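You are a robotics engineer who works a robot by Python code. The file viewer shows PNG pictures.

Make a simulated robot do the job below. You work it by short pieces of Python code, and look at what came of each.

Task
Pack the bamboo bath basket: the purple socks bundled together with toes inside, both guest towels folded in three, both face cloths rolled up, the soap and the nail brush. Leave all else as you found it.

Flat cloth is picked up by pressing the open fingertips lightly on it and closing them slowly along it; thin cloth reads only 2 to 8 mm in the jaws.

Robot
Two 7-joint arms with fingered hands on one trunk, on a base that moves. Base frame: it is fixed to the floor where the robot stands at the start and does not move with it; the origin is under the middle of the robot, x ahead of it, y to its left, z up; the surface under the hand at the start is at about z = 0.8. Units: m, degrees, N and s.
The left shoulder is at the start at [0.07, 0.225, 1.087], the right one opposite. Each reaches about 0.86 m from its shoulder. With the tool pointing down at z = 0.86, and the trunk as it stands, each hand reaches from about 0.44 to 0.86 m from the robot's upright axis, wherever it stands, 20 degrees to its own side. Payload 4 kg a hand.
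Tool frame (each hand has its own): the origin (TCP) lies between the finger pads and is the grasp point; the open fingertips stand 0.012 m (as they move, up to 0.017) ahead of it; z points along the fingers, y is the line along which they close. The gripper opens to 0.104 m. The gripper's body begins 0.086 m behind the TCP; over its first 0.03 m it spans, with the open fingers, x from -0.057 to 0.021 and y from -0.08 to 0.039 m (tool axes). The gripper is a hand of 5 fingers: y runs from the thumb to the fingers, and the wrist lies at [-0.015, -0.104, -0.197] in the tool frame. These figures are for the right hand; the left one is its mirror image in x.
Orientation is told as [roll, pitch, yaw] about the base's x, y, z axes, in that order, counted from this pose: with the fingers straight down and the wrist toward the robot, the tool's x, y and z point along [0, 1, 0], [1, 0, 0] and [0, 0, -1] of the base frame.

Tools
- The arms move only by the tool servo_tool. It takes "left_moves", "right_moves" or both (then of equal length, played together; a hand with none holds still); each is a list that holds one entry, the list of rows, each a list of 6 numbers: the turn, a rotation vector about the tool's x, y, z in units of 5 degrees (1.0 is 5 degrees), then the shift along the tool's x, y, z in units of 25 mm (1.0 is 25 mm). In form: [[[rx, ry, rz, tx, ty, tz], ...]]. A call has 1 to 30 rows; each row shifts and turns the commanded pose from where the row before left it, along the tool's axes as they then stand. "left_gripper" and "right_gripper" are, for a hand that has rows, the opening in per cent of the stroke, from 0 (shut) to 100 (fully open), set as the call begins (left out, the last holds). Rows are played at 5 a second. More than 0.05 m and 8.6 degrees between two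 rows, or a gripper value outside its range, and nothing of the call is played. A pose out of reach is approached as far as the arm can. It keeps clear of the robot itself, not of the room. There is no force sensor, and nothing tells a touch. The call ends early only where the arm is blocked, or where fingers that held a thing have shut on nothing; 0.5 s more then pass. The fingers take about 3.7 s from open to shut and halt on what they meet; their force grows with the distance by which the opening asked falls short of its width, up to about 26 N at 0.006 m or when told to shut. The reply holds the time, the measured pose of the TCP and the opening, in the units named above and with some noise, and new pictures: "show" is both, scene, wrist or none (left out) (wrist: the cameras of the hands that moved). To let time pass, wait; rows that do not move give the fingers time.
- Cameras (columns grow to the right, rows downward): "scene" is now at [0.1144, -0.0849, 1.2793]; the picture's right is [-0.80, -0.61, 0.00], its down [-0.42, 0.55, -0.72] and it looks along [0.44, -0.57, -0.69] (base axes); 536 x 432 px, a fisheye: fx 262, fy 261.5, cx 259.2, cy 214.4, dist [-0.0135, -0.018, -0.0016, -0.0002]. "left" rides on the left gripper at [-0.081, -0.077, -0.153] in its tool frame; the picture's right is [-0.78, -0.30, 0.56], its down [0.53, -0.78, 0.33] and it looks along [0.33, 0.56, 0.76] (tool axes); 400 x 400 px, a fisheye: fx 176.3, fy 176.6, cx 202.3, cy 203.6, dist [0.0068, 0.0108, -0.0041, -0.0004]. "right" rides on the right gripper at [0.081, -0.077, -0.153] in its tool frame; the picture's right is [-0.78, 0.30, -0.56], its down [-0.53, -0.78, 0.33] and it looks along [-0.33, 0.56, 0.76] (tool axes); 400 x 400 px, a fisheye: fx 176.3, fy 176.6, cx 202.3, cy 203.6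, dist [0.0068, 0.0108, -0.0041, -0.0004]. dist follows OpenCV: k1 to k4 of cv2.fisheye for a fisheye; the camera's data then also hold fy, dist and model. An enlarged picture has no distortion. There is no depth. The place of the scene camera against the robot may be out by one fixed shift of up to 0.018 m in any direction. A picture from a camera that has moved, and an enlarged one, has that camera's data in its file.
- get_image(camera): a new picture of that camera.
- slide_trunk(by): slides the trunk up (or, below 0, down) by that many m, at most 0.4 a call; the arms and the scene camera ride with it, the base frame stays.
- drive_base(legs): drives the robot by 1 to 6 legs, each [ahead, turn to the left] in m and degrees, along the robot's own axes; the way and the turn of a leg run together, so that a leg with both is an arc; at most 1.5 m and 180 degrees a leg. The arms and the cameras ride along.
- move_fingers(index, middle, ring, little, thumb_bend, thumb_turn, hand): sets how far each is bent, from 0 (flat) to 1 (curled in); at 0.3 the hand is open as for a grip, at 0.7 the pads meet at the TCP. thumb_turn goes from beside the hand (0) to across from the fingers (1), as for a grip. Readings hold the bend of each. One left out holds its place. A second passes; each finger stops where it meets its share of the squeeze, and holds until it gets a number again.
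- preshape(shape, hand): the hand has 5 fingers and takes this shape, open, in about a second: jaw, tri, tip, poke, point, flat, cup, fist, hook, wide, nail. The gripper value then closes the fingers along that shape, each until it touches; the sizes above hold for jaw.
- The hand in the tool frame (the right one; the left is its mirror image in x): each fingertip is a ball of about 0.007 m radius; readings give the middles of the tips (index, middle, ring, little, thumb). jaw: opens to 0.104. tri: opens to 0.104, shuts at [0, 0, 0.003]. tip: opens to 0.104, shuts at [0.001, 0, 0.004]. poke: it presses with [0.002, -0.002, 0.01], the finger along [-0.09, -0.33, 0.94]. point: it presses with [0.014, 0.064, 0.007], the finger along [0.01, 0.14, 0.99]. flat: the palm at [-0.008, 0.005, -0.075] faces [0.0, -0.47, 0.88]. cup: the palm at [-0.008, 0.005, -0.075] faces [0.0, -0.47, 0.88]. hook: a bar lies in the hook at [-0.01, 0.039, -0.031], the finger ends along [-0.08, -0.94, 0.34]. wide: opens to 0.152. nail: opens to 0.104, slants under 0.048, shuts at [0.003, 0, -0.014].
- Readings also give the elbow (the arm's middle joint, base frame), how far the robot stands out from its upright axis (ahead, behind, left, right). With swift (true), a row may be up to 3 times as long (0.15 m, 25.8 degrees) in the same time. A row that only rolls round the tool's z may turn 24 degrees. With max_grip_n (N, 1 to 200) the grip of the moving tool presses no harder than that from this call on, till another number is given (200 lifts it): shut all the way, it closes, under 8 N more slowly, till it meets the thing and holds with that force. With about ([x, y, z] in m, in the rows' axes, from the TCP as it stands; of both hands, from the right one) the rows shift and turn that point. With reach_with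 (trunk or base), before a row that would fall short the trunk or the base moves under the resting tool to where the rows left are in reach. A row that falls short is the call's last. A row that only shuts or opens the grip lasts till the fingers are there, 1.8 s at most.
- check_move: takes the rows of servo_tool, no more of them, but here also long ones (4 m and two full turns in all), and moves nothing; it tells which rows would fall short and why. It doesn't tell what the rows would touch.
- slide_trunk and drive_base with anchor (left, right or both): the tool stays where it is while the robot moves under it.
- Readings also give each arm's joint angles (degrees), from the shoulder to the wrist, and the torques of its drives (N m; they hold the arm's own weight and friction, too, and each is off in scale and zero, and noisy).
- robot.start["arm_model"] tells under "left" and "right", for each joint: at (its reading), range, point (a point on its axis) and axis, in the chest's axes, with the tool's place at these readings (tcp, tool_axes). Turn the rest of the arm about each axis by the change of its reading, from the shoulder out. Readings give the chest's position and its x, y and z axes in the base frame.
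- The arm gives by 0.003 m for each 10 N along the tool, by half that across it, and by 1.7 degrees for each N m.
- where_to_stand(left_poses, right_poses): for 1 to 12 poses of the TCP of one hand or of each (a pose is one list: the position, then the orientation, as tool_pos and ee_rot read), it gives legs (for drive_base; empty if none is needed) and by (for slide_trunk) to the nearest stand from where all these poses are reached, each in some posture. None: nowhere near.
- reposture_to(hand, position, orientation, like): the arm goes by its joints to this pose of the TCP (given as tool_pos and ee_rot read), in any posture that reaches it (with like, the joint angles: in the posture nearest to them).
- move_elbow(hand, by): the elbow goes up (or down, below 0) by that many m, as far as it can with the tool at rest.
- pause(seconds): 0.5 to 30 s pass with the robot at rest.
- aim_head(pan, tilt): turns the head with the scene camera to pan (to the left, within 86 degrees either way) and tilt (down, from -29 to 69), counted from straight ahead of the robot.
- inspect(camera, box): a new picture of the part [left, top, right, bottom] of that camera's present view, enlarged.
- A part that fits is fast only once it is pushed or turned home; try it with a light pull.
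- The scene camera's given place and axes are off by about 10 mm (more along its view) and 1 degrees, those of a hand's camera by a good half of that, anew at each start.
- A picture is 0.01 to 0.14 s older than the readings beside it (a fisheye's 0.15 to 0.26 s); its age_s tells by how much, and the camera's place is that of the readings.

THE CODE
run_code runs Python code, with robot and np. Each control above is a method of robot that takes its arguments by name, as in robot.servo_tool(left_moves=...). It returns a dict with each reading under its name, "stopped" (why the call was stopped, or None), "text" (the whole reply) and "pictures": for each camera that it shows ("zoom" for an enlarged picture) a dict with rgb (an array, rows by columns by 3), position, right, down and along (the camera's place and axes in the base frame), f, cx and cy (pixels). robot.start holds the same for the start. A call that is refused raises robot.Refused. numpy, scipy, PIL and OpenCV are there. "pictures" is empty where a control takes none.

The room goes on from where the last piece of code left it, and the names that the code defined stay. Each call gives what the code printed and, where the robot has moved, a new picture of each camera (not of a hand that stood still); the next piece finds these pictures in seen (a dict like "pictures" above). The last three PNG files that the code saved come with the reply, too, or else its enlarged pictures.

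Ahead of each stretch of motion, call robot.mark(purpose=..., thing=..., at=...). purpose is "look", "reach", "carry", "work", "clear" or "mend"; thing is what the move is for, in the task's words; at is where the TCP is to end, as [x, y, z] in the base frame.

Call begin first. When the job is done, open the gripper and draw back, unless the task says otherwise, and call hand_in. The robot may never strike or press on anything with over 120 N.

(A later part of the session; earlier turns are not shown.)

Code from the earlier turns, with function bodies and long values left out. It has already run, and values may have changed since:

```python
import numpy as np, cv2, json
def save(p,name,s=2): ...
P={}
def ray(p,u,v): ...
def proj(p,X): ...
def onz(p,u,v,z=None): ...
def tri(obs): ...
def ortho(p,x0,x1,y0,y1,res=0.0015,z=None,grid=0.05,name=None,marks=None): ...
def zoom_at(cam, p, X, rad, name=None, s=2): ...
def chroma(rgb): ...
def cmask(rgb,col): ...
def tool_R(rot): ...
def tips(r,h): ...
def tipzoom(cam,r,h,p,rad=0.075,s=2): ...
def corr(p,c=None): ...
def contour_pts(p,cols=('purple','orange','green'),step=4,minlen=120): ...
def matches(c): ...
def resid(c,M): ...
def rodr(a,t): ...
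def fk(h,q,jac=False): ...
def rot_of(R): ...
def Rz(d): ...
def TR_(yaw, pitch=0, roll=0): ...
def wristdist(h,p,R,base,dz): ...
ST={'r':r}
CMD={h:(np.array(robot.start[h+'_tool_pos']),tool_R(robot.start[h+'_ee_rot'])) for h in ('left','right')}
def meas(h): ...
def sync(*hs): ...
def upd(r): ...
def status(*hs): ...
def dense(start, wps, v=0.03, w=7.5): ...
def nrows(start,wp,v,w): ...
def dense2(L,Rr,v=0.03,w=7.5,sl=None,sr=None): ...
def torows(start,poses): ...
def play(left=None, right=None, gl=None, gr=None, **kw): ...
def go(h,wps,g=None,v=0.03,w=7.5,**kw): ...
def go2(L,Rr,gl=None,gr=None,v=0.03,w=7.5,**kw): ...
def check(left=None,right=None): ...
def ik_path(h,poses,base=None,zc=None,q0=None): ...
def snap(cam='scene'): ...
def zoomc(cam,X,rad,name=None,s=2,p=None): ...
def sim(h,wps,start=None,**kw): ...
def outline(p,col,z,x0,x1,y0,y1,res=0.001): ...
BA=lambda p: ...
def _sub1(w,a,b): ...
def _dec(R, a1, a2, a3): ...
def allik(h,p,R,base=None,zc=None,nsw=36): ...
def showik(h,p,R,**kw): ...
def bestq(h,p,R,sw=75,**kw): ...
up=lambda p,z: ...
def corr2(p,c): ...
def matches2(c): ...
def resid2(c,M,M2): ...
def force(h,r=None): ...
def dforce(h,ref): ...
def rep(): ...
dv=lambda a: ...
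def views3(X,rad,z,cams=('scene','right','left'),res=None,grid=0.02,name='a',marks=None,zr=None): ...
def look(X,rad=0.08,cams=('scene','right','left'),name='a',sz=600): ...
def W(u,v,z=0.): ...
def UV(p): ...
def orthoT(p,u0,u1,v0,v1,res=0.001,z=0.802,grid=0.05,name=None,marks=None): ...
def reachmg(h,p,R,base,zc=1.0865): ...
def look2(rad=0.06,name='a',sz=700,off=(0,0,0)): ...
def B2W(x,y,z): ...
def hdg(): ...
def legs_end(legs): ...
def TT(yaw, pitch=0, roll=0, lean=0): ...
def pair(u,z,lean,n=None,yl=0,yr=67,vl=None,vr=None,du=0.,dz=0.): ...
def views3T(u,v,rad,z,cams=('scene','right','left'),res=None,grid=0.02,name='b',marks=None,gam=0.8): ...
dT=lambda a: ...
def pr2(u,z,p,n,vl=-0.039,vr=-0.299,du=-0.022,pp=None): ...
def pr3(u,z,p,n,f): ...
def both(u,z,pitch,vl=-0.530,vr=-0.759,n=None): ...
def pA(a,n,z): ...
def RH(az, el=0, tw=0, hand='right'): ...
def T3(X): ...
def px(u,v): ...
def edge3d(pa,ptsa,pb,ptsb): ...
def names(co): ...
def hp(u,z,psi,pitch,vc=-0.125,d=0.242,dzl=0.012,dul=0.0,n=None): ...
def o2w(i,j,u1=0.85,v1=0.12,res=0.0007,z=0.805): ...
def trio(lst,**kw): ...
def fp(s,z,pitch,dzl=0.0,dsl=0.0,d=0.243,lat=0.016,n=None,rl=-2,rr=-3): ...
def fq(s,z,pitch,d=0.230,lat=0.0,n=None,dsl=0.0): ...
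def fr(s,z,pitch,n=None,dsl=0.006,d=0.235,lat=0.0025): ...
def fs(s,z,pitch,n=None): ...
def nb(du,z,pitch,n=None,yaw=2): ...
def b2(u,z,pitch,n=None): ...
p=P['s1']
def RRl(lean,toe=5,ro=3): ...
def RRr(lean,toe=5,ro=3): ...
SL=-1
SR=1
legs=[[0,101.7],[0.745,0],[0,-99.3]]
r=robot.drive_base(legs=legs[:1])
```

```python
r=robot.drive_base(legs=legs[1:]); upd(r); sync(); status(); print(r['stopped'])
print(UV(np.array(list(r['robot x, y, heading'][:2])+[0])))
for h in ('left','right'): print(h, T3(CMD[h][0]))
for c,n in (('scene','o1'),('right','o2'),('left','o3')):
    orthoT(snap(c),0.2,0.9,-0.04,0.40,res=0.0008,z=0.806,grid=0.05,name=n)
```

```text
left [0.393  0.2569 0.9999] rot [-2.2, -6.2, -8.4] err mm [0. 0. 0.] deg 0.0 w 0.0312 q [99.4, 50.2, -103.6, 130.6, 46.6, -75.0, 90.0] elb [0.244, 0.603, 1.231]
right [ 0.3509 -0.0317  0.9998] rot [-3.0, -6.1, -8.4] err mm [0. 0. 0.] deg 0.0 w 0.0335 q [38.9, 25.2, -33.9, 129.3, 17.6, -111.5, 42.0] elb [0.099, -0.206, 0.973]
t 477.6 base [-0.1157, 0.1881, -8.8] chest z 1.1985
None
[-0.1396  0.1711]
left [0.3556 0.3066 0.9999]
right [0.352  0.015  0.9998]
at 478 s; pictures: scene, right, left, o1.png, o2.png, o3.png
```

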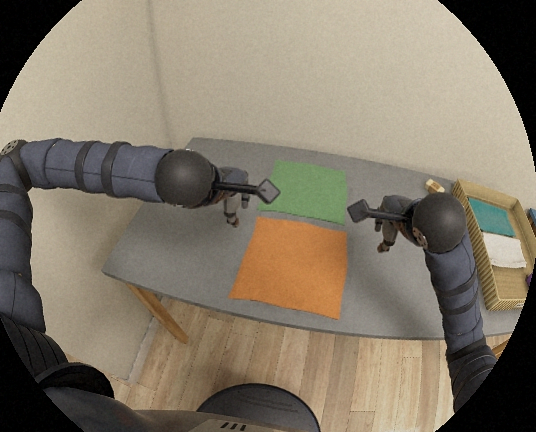

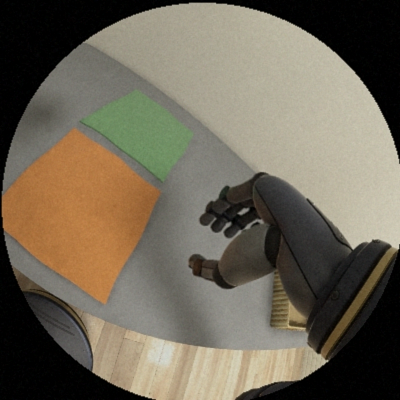

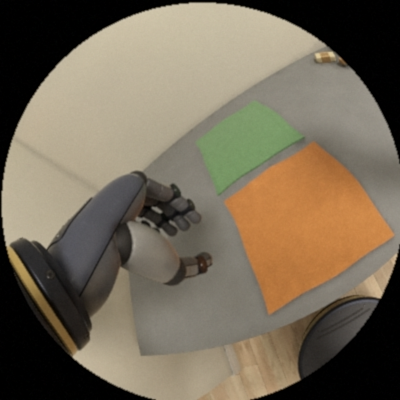

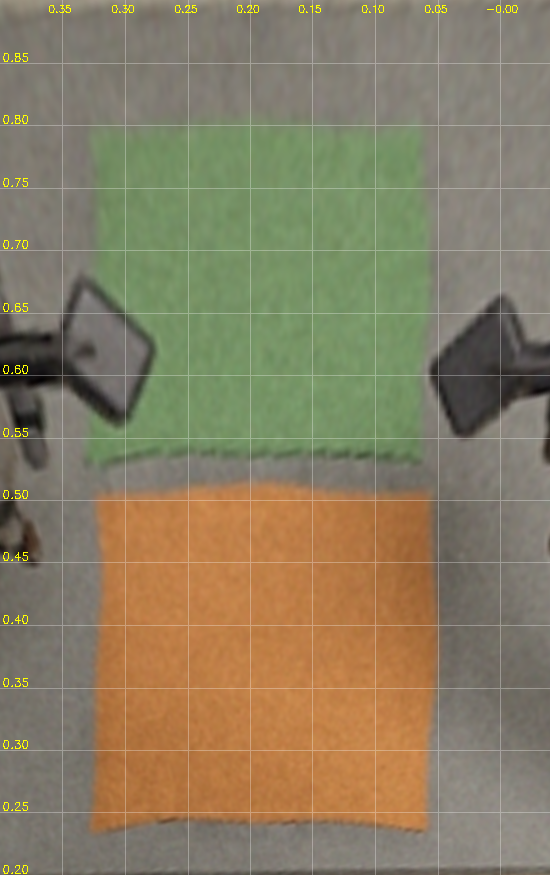

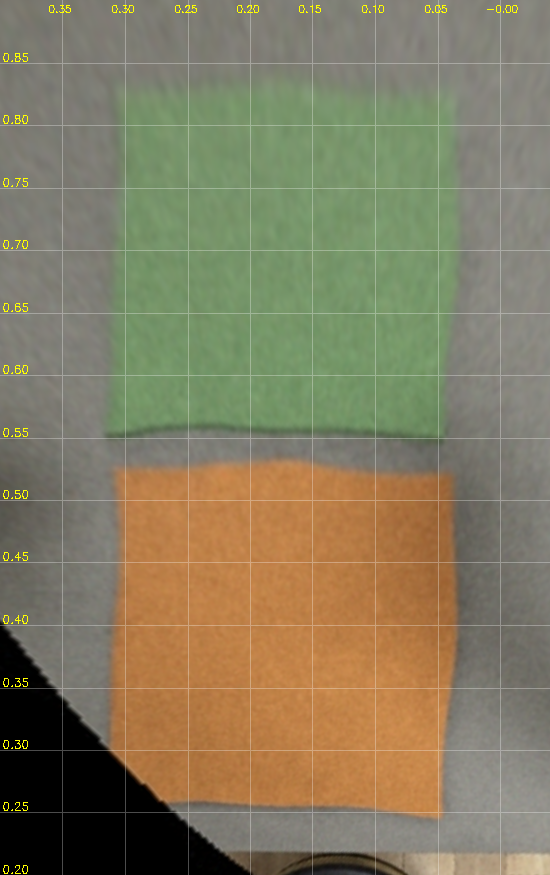

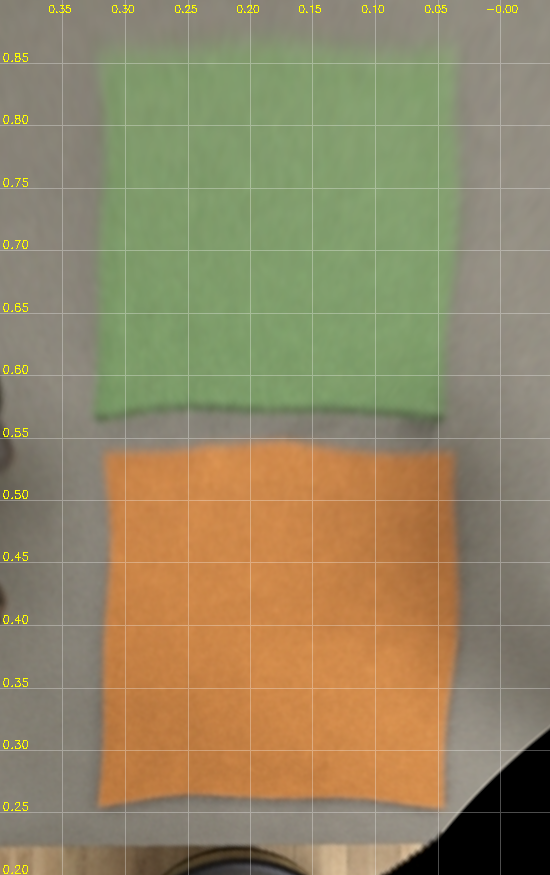

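```python
RC={'E':0.522,'dl':0.005,'vc':0.175}
def rp(x,z,lean,n=None,d=0.200,dxl=0.0):
    l=(W(RC['E']+RC['dl']-x-dxl,RC['vc']+d/2,z),TT(-5,0,-4,lean)); r=(W(RC['E']-x,RC['vc']-d/2,z),TT(5,0,0,lean))
    if n: l=l+(n,); r=r+(n,)
    return l,r
def g2(wp,g=None,**kw):
    return go2([w[0] for w in wp],[w[1] for w in wp],gl=g,gr=g,**kw)
def ck(wp): check([w[0] for w in wp],[w[1] for w in wp])
wp=[rp(0.06,0.90,-3,d=0.22),rp(0.0125,0.832,0.5)]
ck(wp)
```

```text
every row is in reach
left fingertips at the last pose, as now bent (base frame): [[0.567, 0.192, 0.829], [0.571, 0.208, 0.827], [0.576, 0.225, 0.83], [0.581, 0.24, 0.841], [0.523, 0.208, 0.83]]
right fingertips at the last pose, as now bent (base frame): [[0.538, 0.012, 0.828], [0.538, -0.005, 0.828], [0.537, -0.022, 0.832], [0.538, -0.037, 0.844], [0.49, 0.008, 0.829]]
at 478 s; pictures: scene
```

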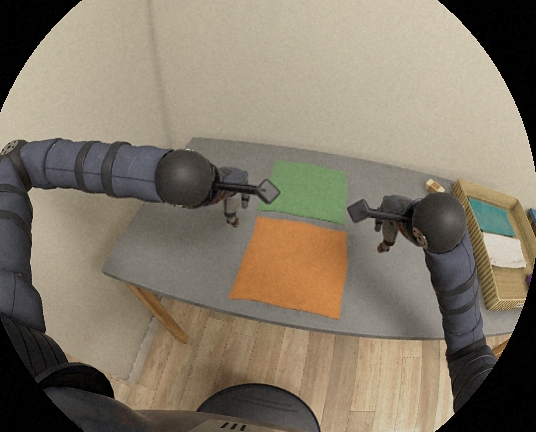

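```python
g2(wp,g=0.033); status()
def edgeviews(u0,u1,z=0.806,res=0.00022):
    out=[]
    for c,(v0,v1) in (('left',(RC['vc']+0.02,RC['vc']+0.16)),('right',(RC['vc']-0.16,RC['vc']-0.02))):
        orthoT(snap(c),u0,u1,v0,v1,res=res,z=z,grid=0.01,name='o_'+c)
    for h in ('left','right'): print(h,[list(T3(t)) for t in np.array(tips(ST['r'],h))[[0,1,2,4]]])
edgeviews(0.45,0.58)
```

```text
left [0.5467 0.2033 0.8318] rot [-3.9, 0.3, -12.6] err mm [ 0.3 -1.2 -0.2] deg 0.2 w 0.0312 q [82.1, 28.6, -108.5, 79.7, 50.7, -44.5, 71.4] elb [0.299, 0.494, 1.151]
right [0.5147 0.0069 0.8317] rot [-0.1, 0.2, -2.4] err mm [-0.2 -0.1 -0.3] deg 0.4 w 0.0339 q [42.3, 12.2, -40.7, 78.1, 16.5, -72.7, 30.9] elb [0.137, -0.137, 0.968]
t 480.5 base [-0.1157, 0.1881, -8.8] chest z 1.1978
left [[np.float64(0.5373), np.float64(0.2653), np.float64(0.8281)], [np.float64(0.5392), np.float64(0.2821), np.float64(0.8269)], [np.float64(0.5409), np.float64(0.2989), np.float64(0.8293)], [np.float64(0.4917), np.float64(0.2758), np.float64(0.8288)]]
right [[np.float64(0.5318), np.float64(0.0825), np.float64(0.8276)], [np.float64(0.5343), np.float64(0.0667), np.float64(0.8272)], [np.float64(0.5362), np.float64(0.0497), np.float64(0.8314)], [np.float64(0.4859), np.float64(0.0724), np.float64(0.8293)]]
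at 481 s; pictures: scene, right, left, o_left.png, o_right.png
```

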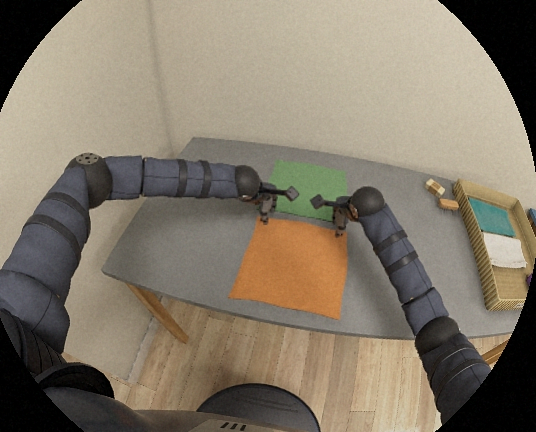

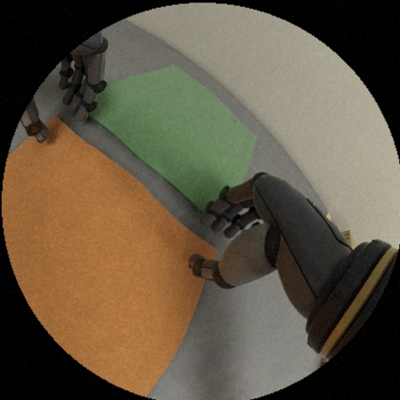

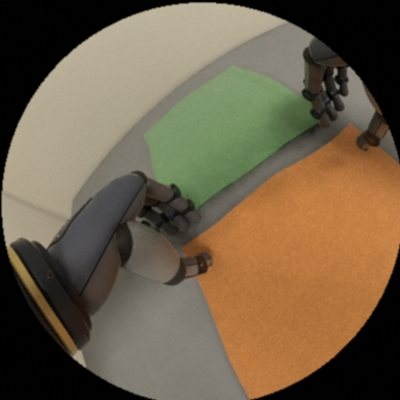

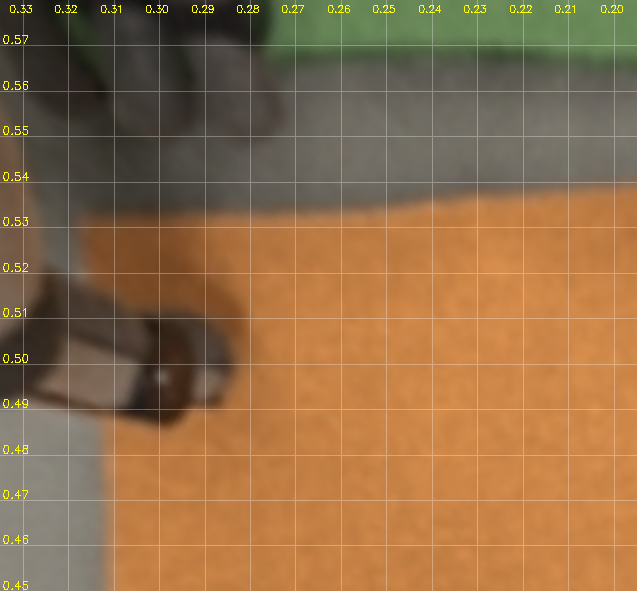

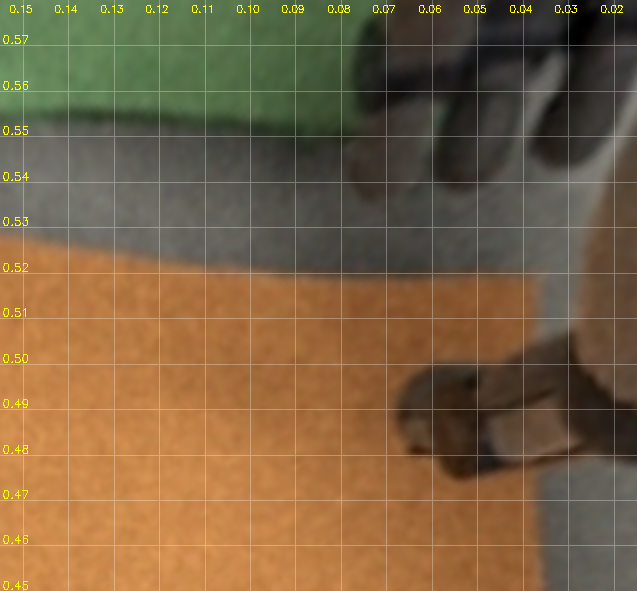

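```python
ref={h:force(h)[1] for h in ('left','right')}
g2([rp(0.0125,0.812,0.5,3)]); rep()
robot.mark(purpose='work',thing='orange face cloth',at=[float(x) for x in rp(0.066,0.822,-20)[1][0]])
g2([rp(0.0245,0.8115,0.5,8)],g=0.0)
g2([rp(0.030,0.826,-10,2,d=0.202)]); status()
look2(0.06,'a')
```

```text
left z 0.815 err [ 0.3 -1.6  3. ] F [-0.4  0.4  3.1] tipz [0.8044 0.8031 0.805 ] w 0.0316 [-3.9, 0.2, -12.6]
right z 0.8136 err [-0.4 -0.1  1.6] F [-0.2 -0.6  2.1] tipz [0.8026 0.8022 0.8041] w 0.0339 [-0.1, 0.1, -2.3]
left [0.5287 0.2059 0.8267] rot [-3.3, -9.9, -12.7] err mm [-0.4 -1.9  0.7] deg 0.2 w 0.0 q [77.6, 33.2, -107.4, 90.5, 25.9, -47.8, 88.5] elb [0.286, 0.52, 1.131]
right [0.4971 0.0076 0.8259] rot [-1.0, -9.8, -2.2] err mm [-0.4 -0.7 -0.1] deg 0.4 w 0.0 q [34.8, 16.4, -42.7, 88.8, 6.9, -66.3, 37.5] elb [0.098, -0.155, 0.943]
t 485.2 base [-0.1157, 0.1881, -8.8] chest z 1.1977
at 485 s; pictures: scene, right, left, a.png
```

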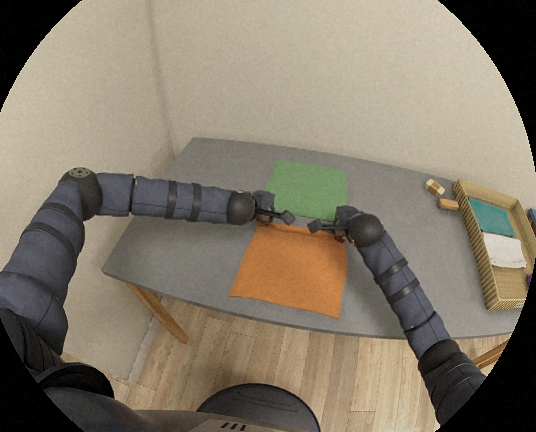

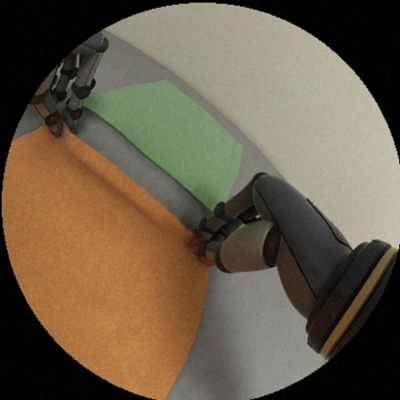

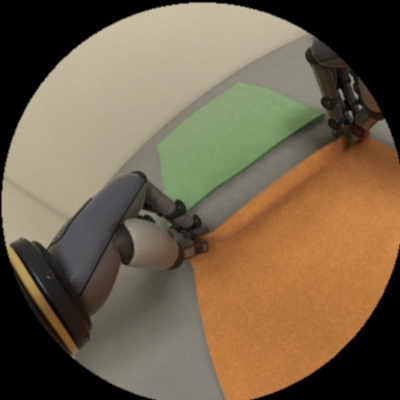

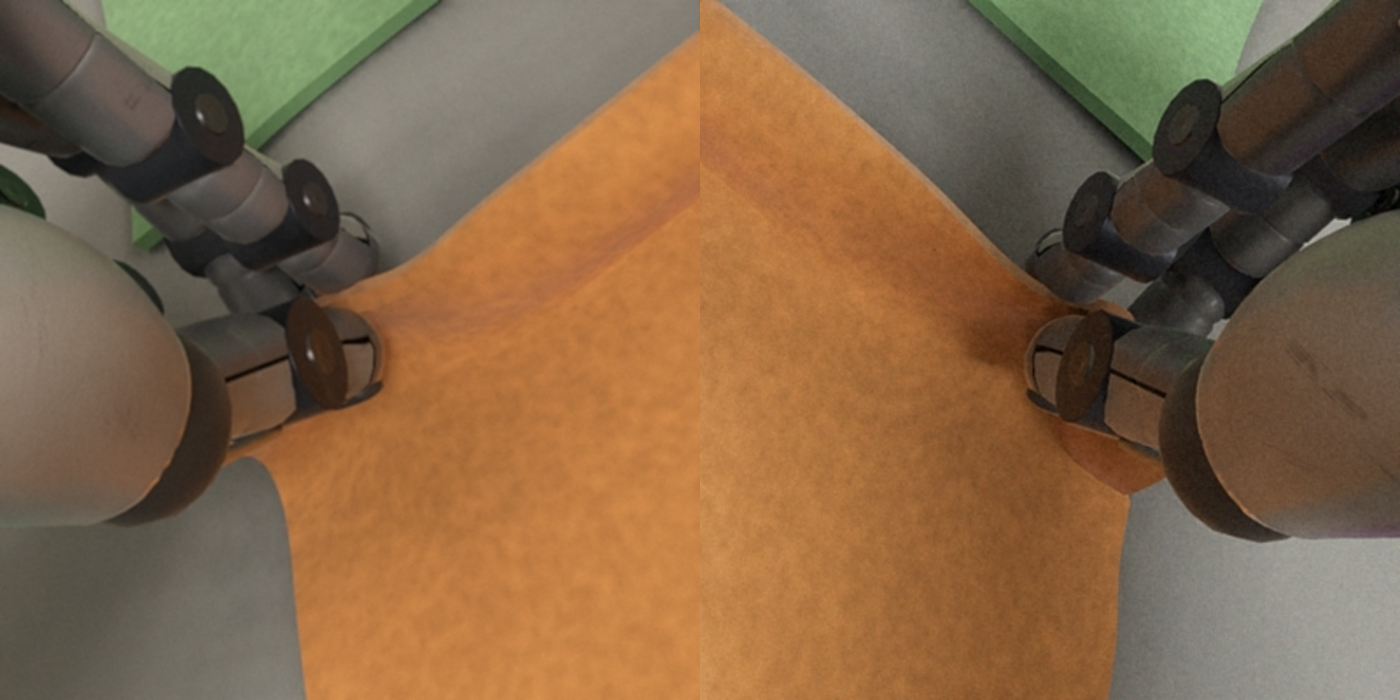

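```python
zoomc('right',meas('left')[0],0.035,'z1'); zoomc('left',meas('right')[0],0.035,'z2'); zoomc('scene',W(0.49,0.175,0.815),0.15,'z3')
```

```text
at 485 s; pictures: z1.png, z2.png, z3.png
```

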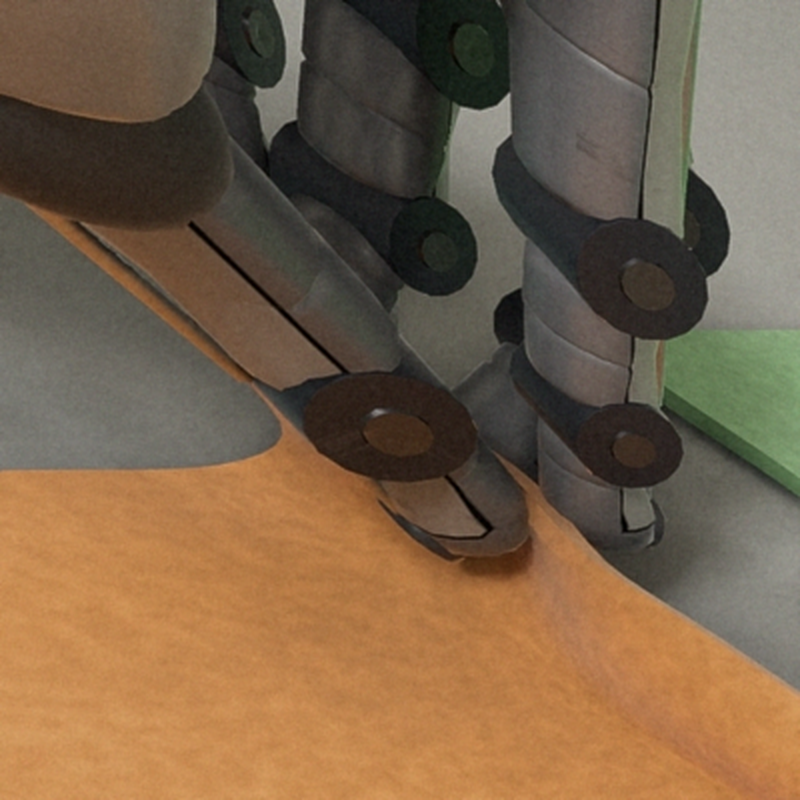

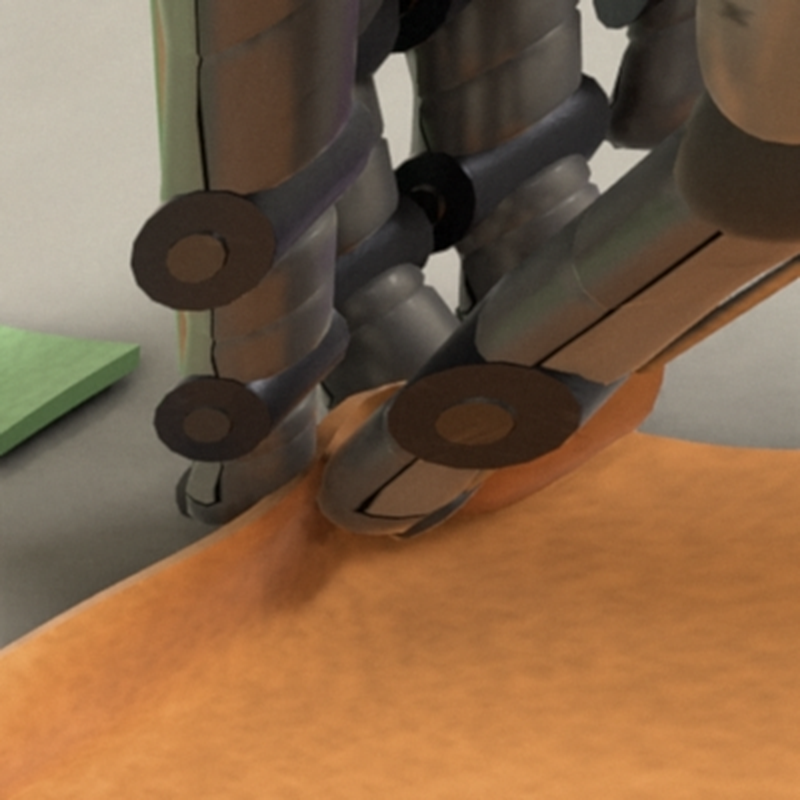

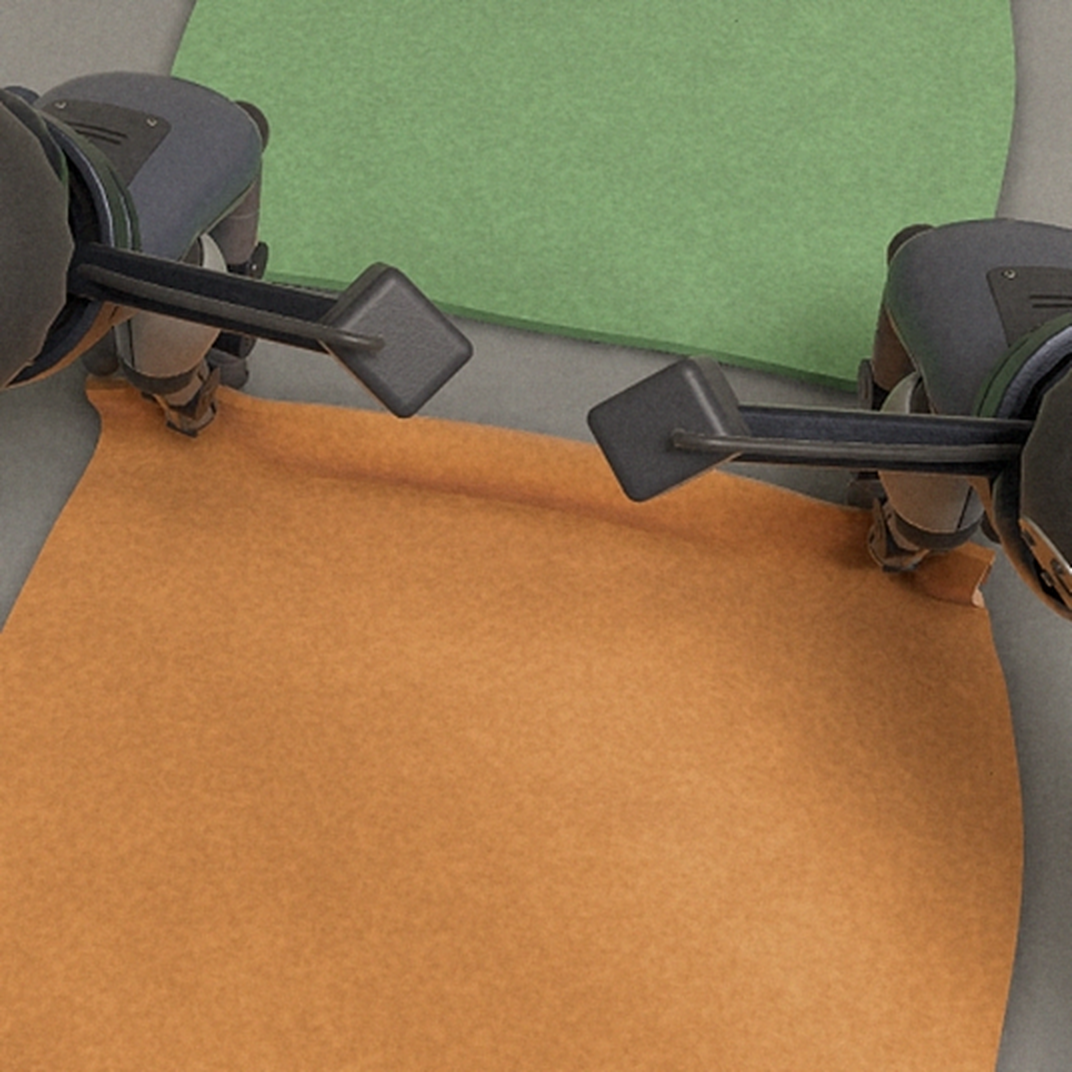

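```python
wp=[rp(0.034,0.839,-14,2,d=0.203),rp(0.048,0.845,-20,2,d=0.204),rp(0.064,0.838,-26,2,d=0.205),rp(0.074,0.826,-24,2,d=0.205)]
g2(wp); status()
def sideviews(rad=0.05):
    from PIL import Image as I_
    a=zoomc('right',meas('left')[0],rad); b=zoomc('left',meas('right')[0],rad)
    im=np.hstack([a['rgb'],b['rgb']]); I_.fromarray(im.astype(np.uint8)).resize((1400,700),I_.LANCZOS).save('sv.png')
sideviews(); look2(0.07,'a'); zoomc('scene',W(0.47,0.175,0.815),0.15,'z3')
```

```text
left [0.4854 0.2138 0.8273] rot [-1.7, -23.9, -13.3] err mm [-0.3 -1.4  1.3] deg 0.2 w 0.0 q [68.8, 38.6, -106.3, 103.9, -4.0, -59.4, 103.2] elb [0.261, 0.55, 1.096]
right [0.4529 0.0125 0.8261] rot [-2.0, -23.9, -2.2] err mm [-0.8 -0.1  0.1] deg 0.2 w 0.0 q [21.3, 20.6, -43.3, 102.3, -13.0, -58.0, 47.4] elb [0.028, -0.167, 0.911]
t 487.2 base [-0.1157, 0.1881, -8.8] chest z 1.1985
at 487 s; pictures: scene, right, left, sv.png, a.png, z3.png
```

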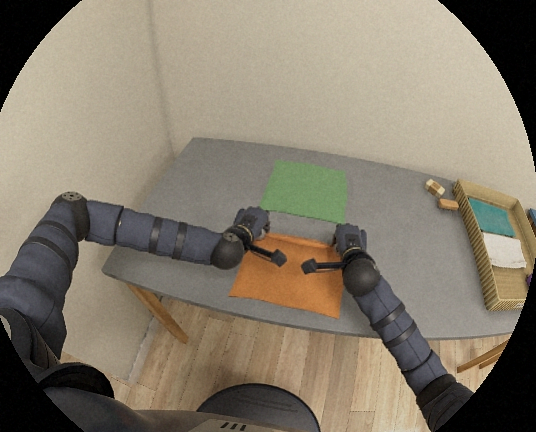

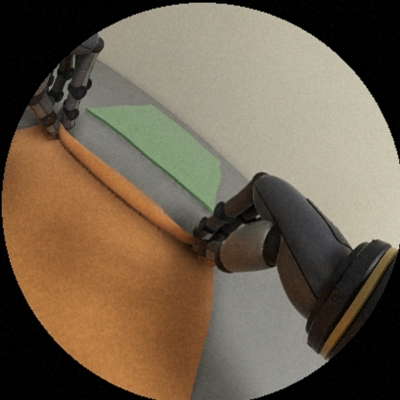

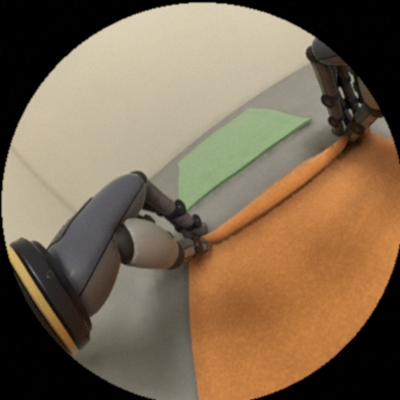

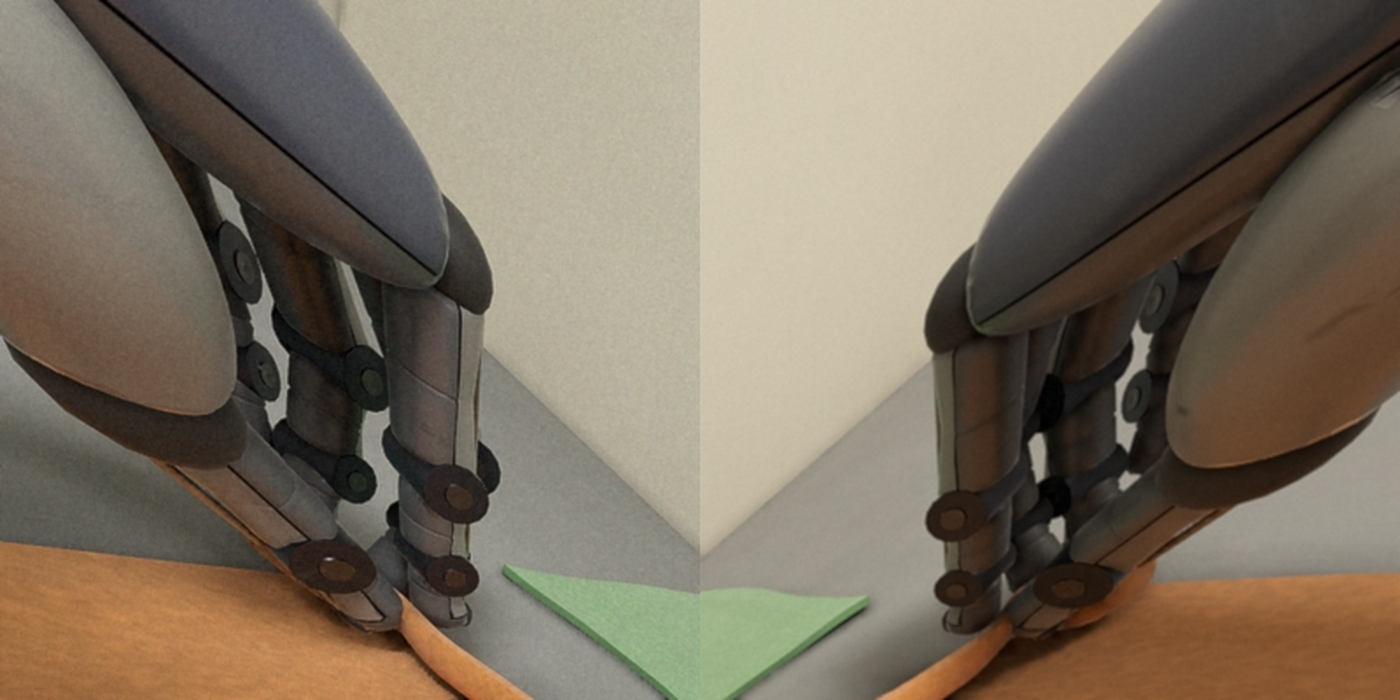

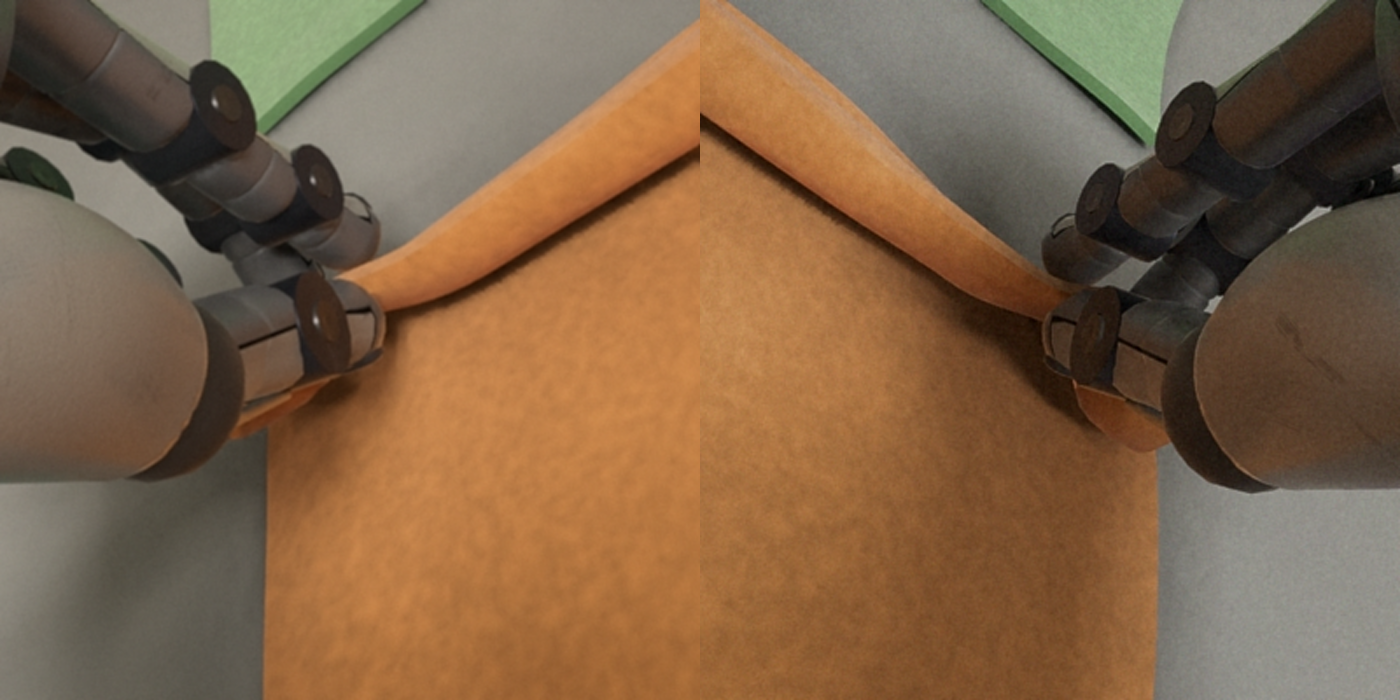

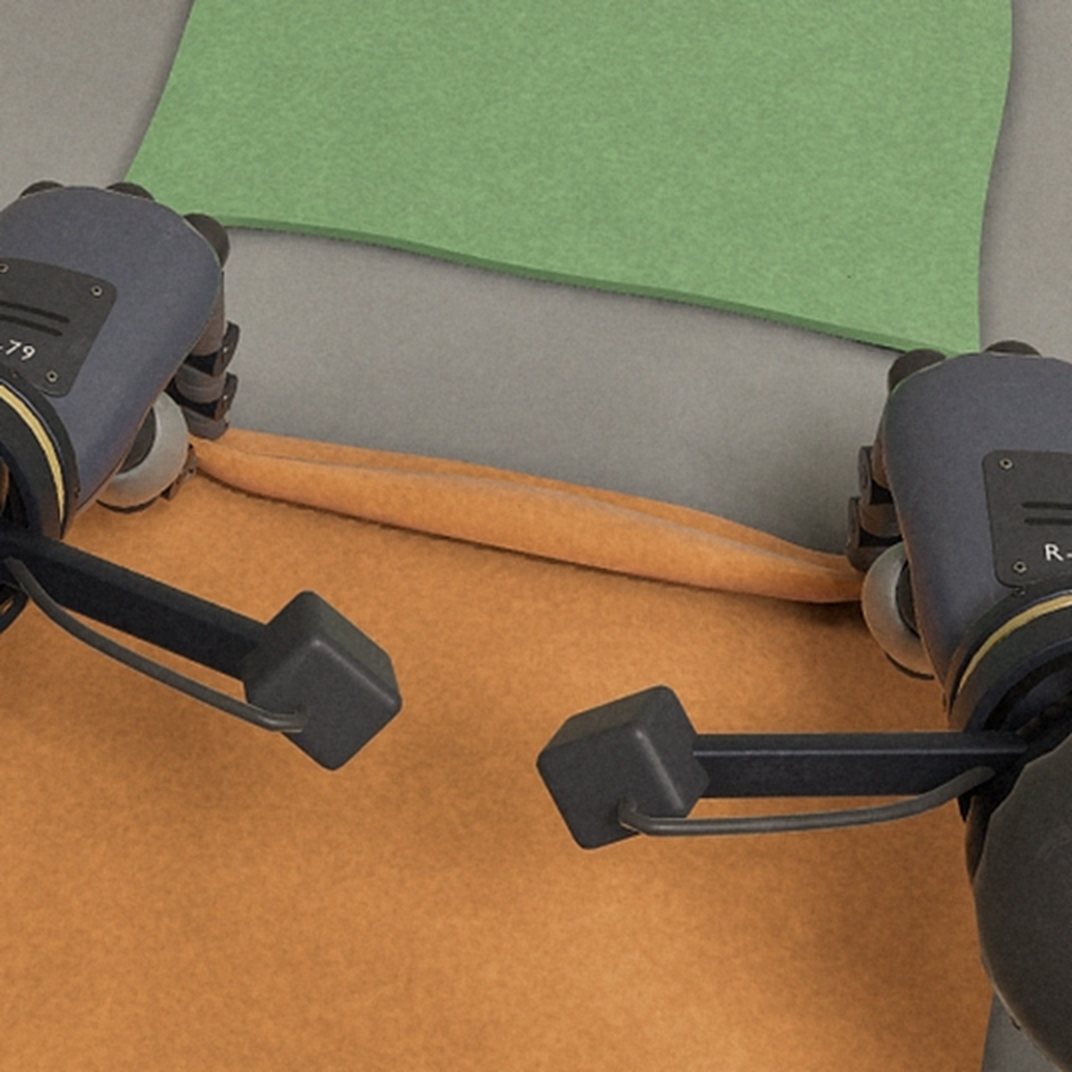

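```python
wp=[rp(0.090,0.829,-26,2,d=0.205),rp(0.106,0.824,-26,2,d=0.205)]
g2(wp); status()
look2(0.09,'a'); zoomc('scene',W(0.45,0.175,0.815),0.15,'z3')
```

```text
left [0.4536 0.2177 0.8252] rot [-1.7, -26.1, -13.1] err mm [-0.4 -1.7  1.2] deg 0.2 w 0.0 q [65.1, 40.5, -106.2, 109.6, -10.5, -65.0, 105.1] elb [0.25, 0.561, 1.083]
right [0.421  0.0161 0.8235] rot [-2.2, -25.8, -2.1] err mm [-0.9 -0.7 -0.5] deg 0.2 w 0.0 q [15.6, 22.1, -43.3, 108.1, -18.4, -58.0, 49.5] elb [-0.003, -0.171, 0.903]
t 488.5 base [-0.1157, 0.1881, -8.8] chest z 1.1985
at 488 s; pictures: scene, right, left, a.png, z3.png
```

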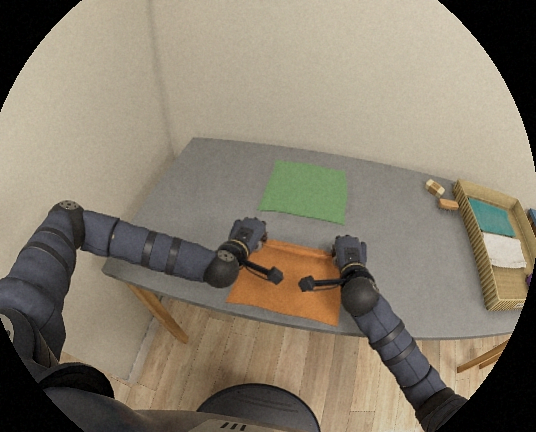

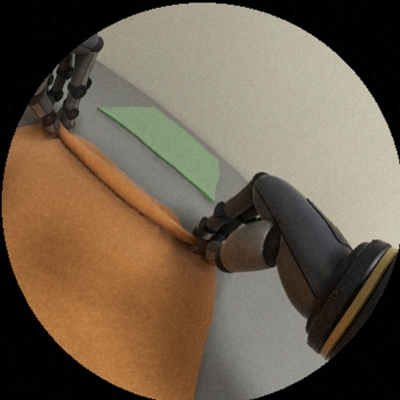

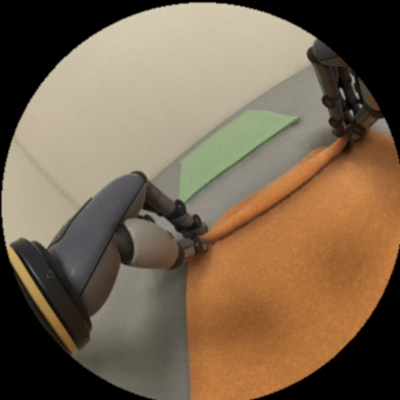

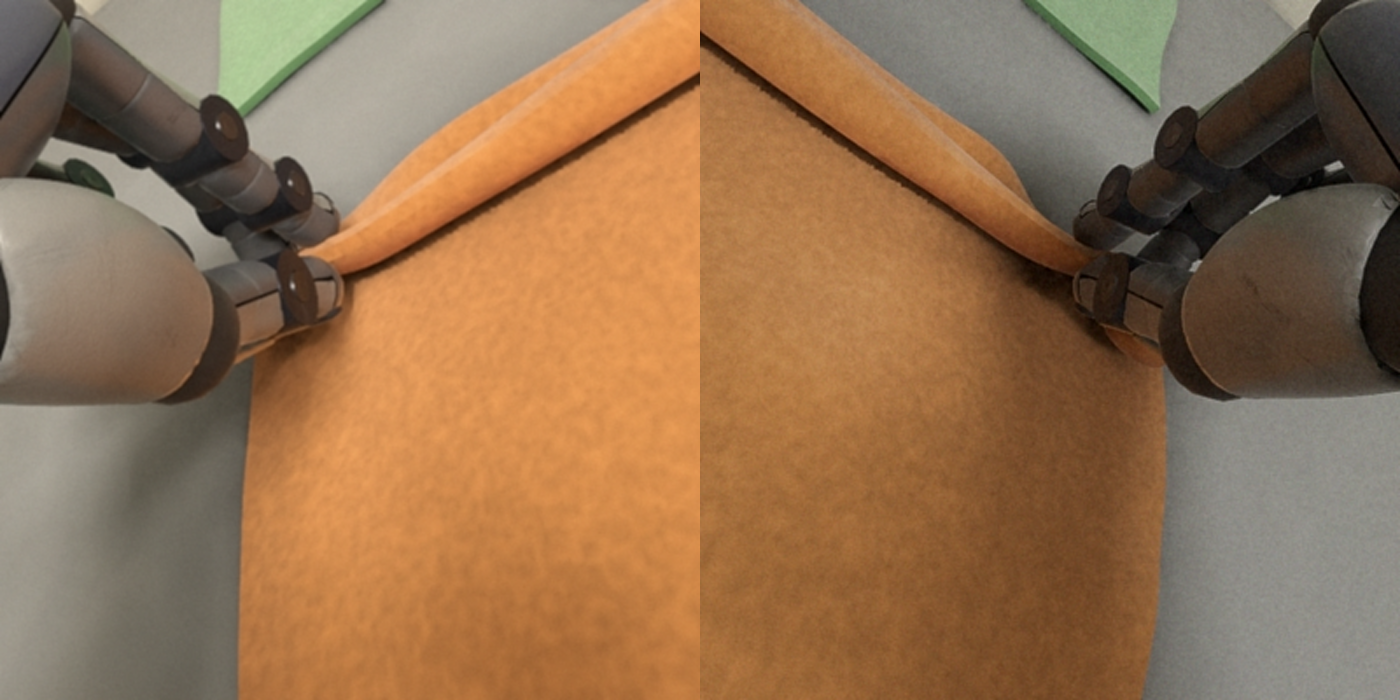

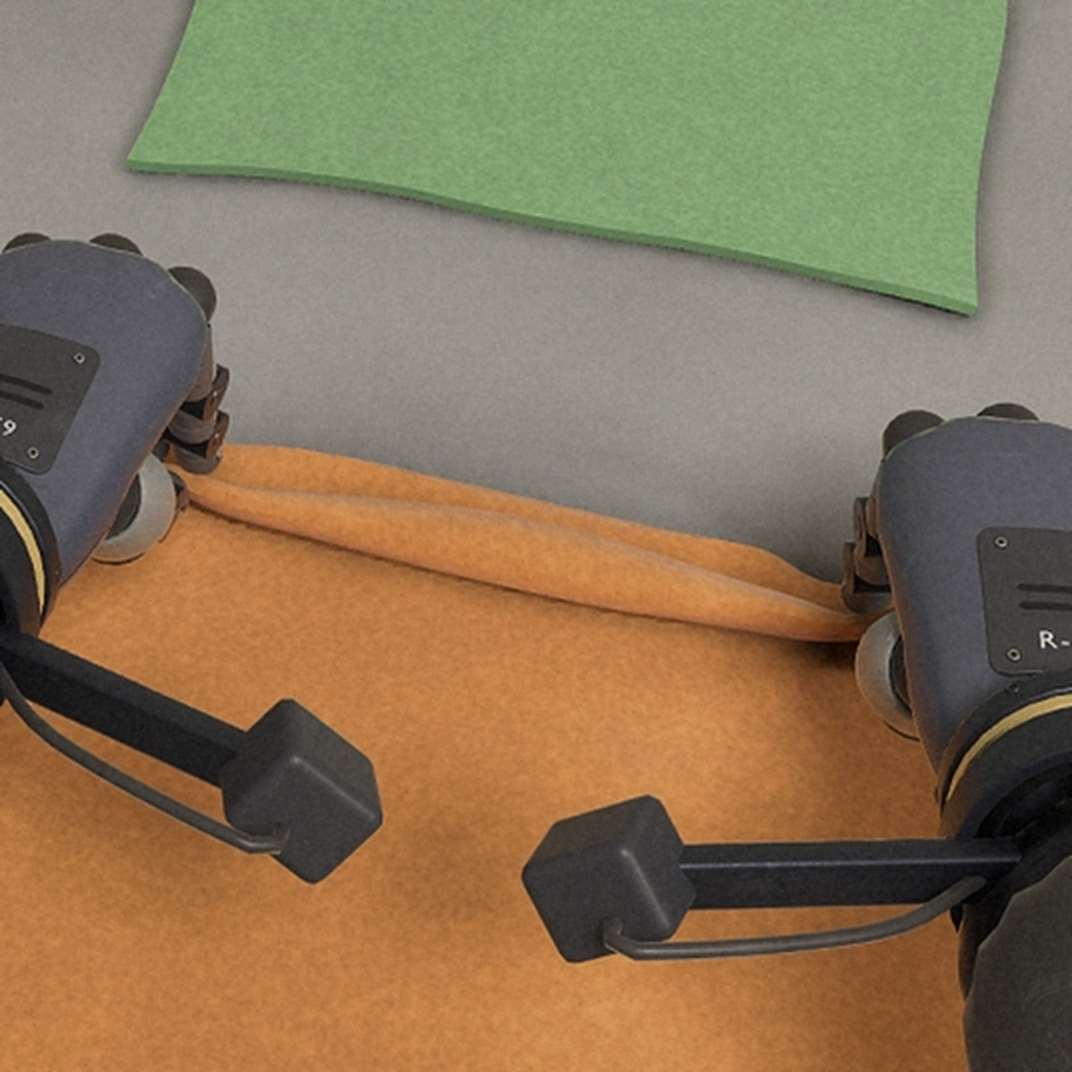

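```python
for c,n in (('scene','o1'),('right','o2'),('left','o3')):
    orthoT(snap(c),0.19,0.50,0.01,0.35,res=0.0004,z=0.808,grid=0.02,name=n)
```

```text
at 488 s; pictures: o1.png, o2.png, o3.png
```

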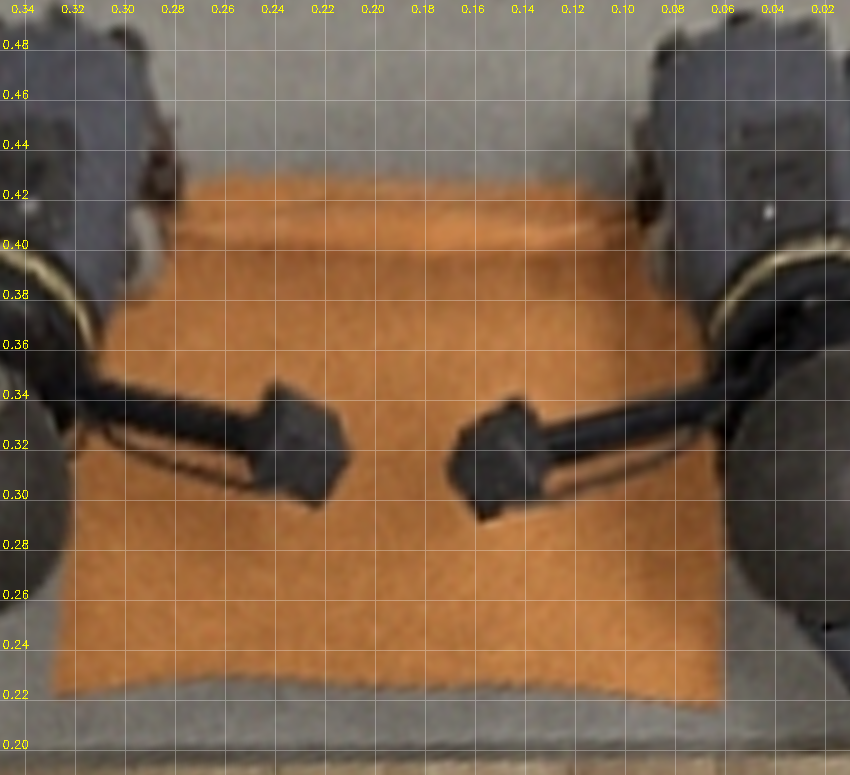

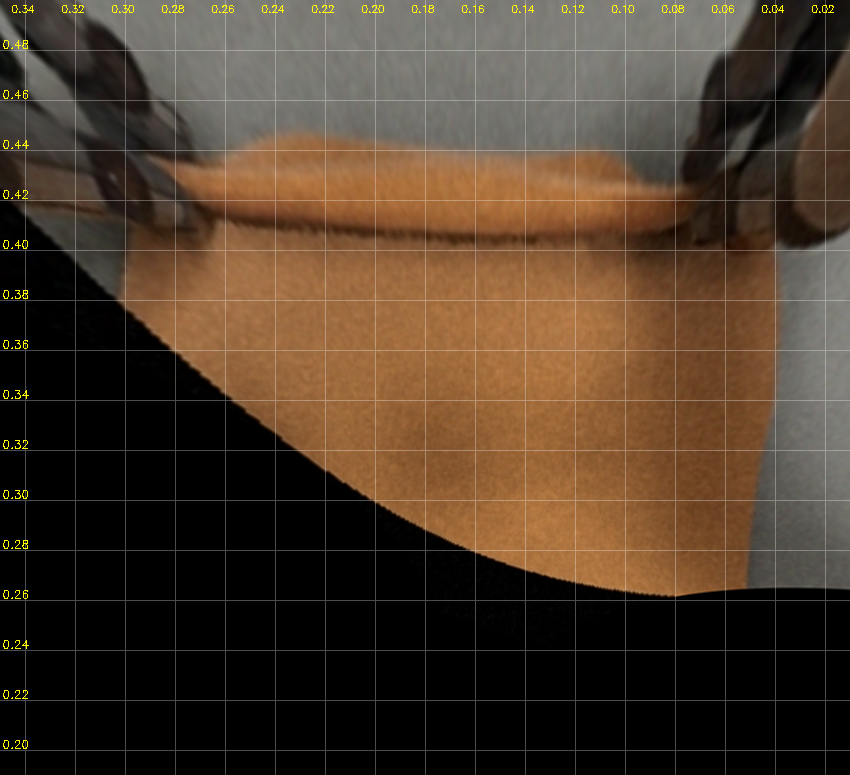

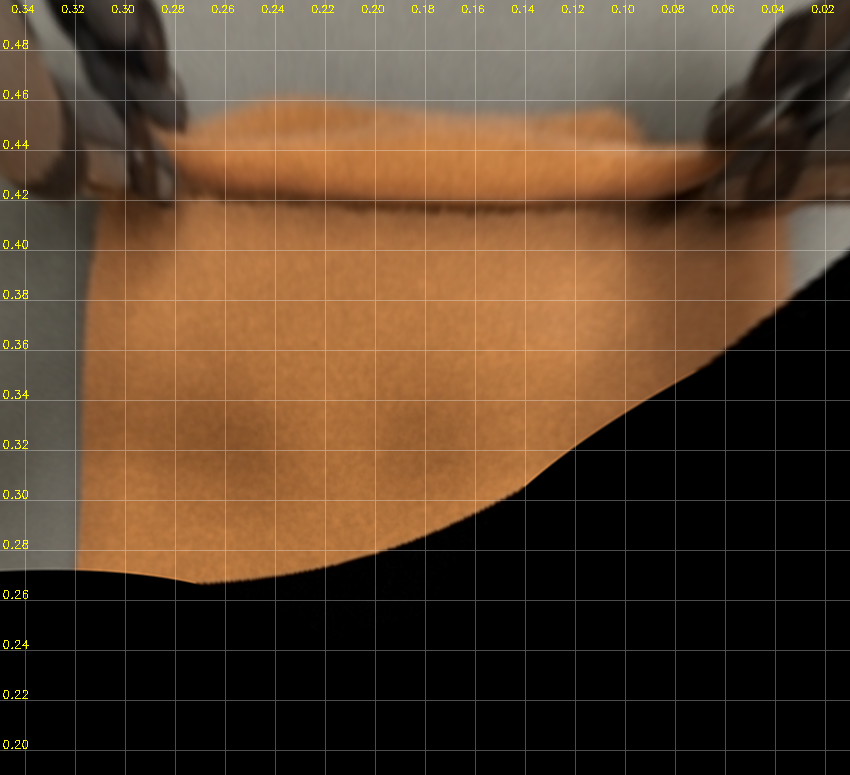

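```python
def ru(u,z,lean,n=None,d=0.205,dul=0.0): return rp(RC['E']-u,z,lean,n=n,d=d,dxl=-dul)
RC['dl']=0.002
robot.mark(purpose='work',thing='orange face cloth',at=[float(x) for x in ru(0.27,0.83,0)[1][0]])
wp=[ru(0.415,0.87,-20),ru(0.375,0.96,-15),ru(0.385,1.05,-15),ru(0.44,1.092,-15),ru(0.495,1.085,-15)]
wp2=[ru(0.492,1.06,-15),ru(0.468,1.036,-14),ru(0.395,0.965,-10),ru(0.315,0.89,-4),ru(0.275,0.848,0),ru(0.266,0.832,4),ru(0.30,0.825,35)]
ck(wp+wp2)
g2(wp,v=0.02); status()
zs=zoomc('scene',W(0.49,0.175,0.93),0.2,'z1'); look2(0.1,'a',off=(0,0,-0.03))
```

```text
every row is in reach
left fingertips at the last pose, as now bent (base frame): [[0.337, 0.225, 0.818], [0.338, 0.24, 0.818], [0.339, 0.261, 0.823], [0.351, 0.275, 0.829], [0.326, 0.234, 0.827]]
right fingertips at the last pose, as now bent (base frame): [[0.309, 0.039, 0.817], [0.306, 0.019, 0.819], [0.304, 0.004, 0.824], [0.313, -0.012, 0.832], [0.298, 0.033, 0.827]]
left [0.5285 0.2074 1.0859] rot [-2.8, -14.9, -12.7] err mm [-0.8 -1.9  0.9] deg 0.1 w 0.0 q [97.5, 40.2, -90.6, 104.2, 50.3, -66.6, 69.7] elb [0.275, 0.555, 1.232]
right [0.5002 0.0057 1.0848] rot [-1.3, -14.8, -2.3] err mm [-0.  -0.7 -0.2] deg 0.2 w 0.0 q [56.8, 13.5, -34.1, 101.6, 17.3, -95.7, 31.5] elb [0.184, -0.153, 1.035]
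t 493.0 base [-0.1157, 0.1881, -8.8] chest z 1.1981
at 496 s; pictures: scene, right, left, z1.png, a.png
```

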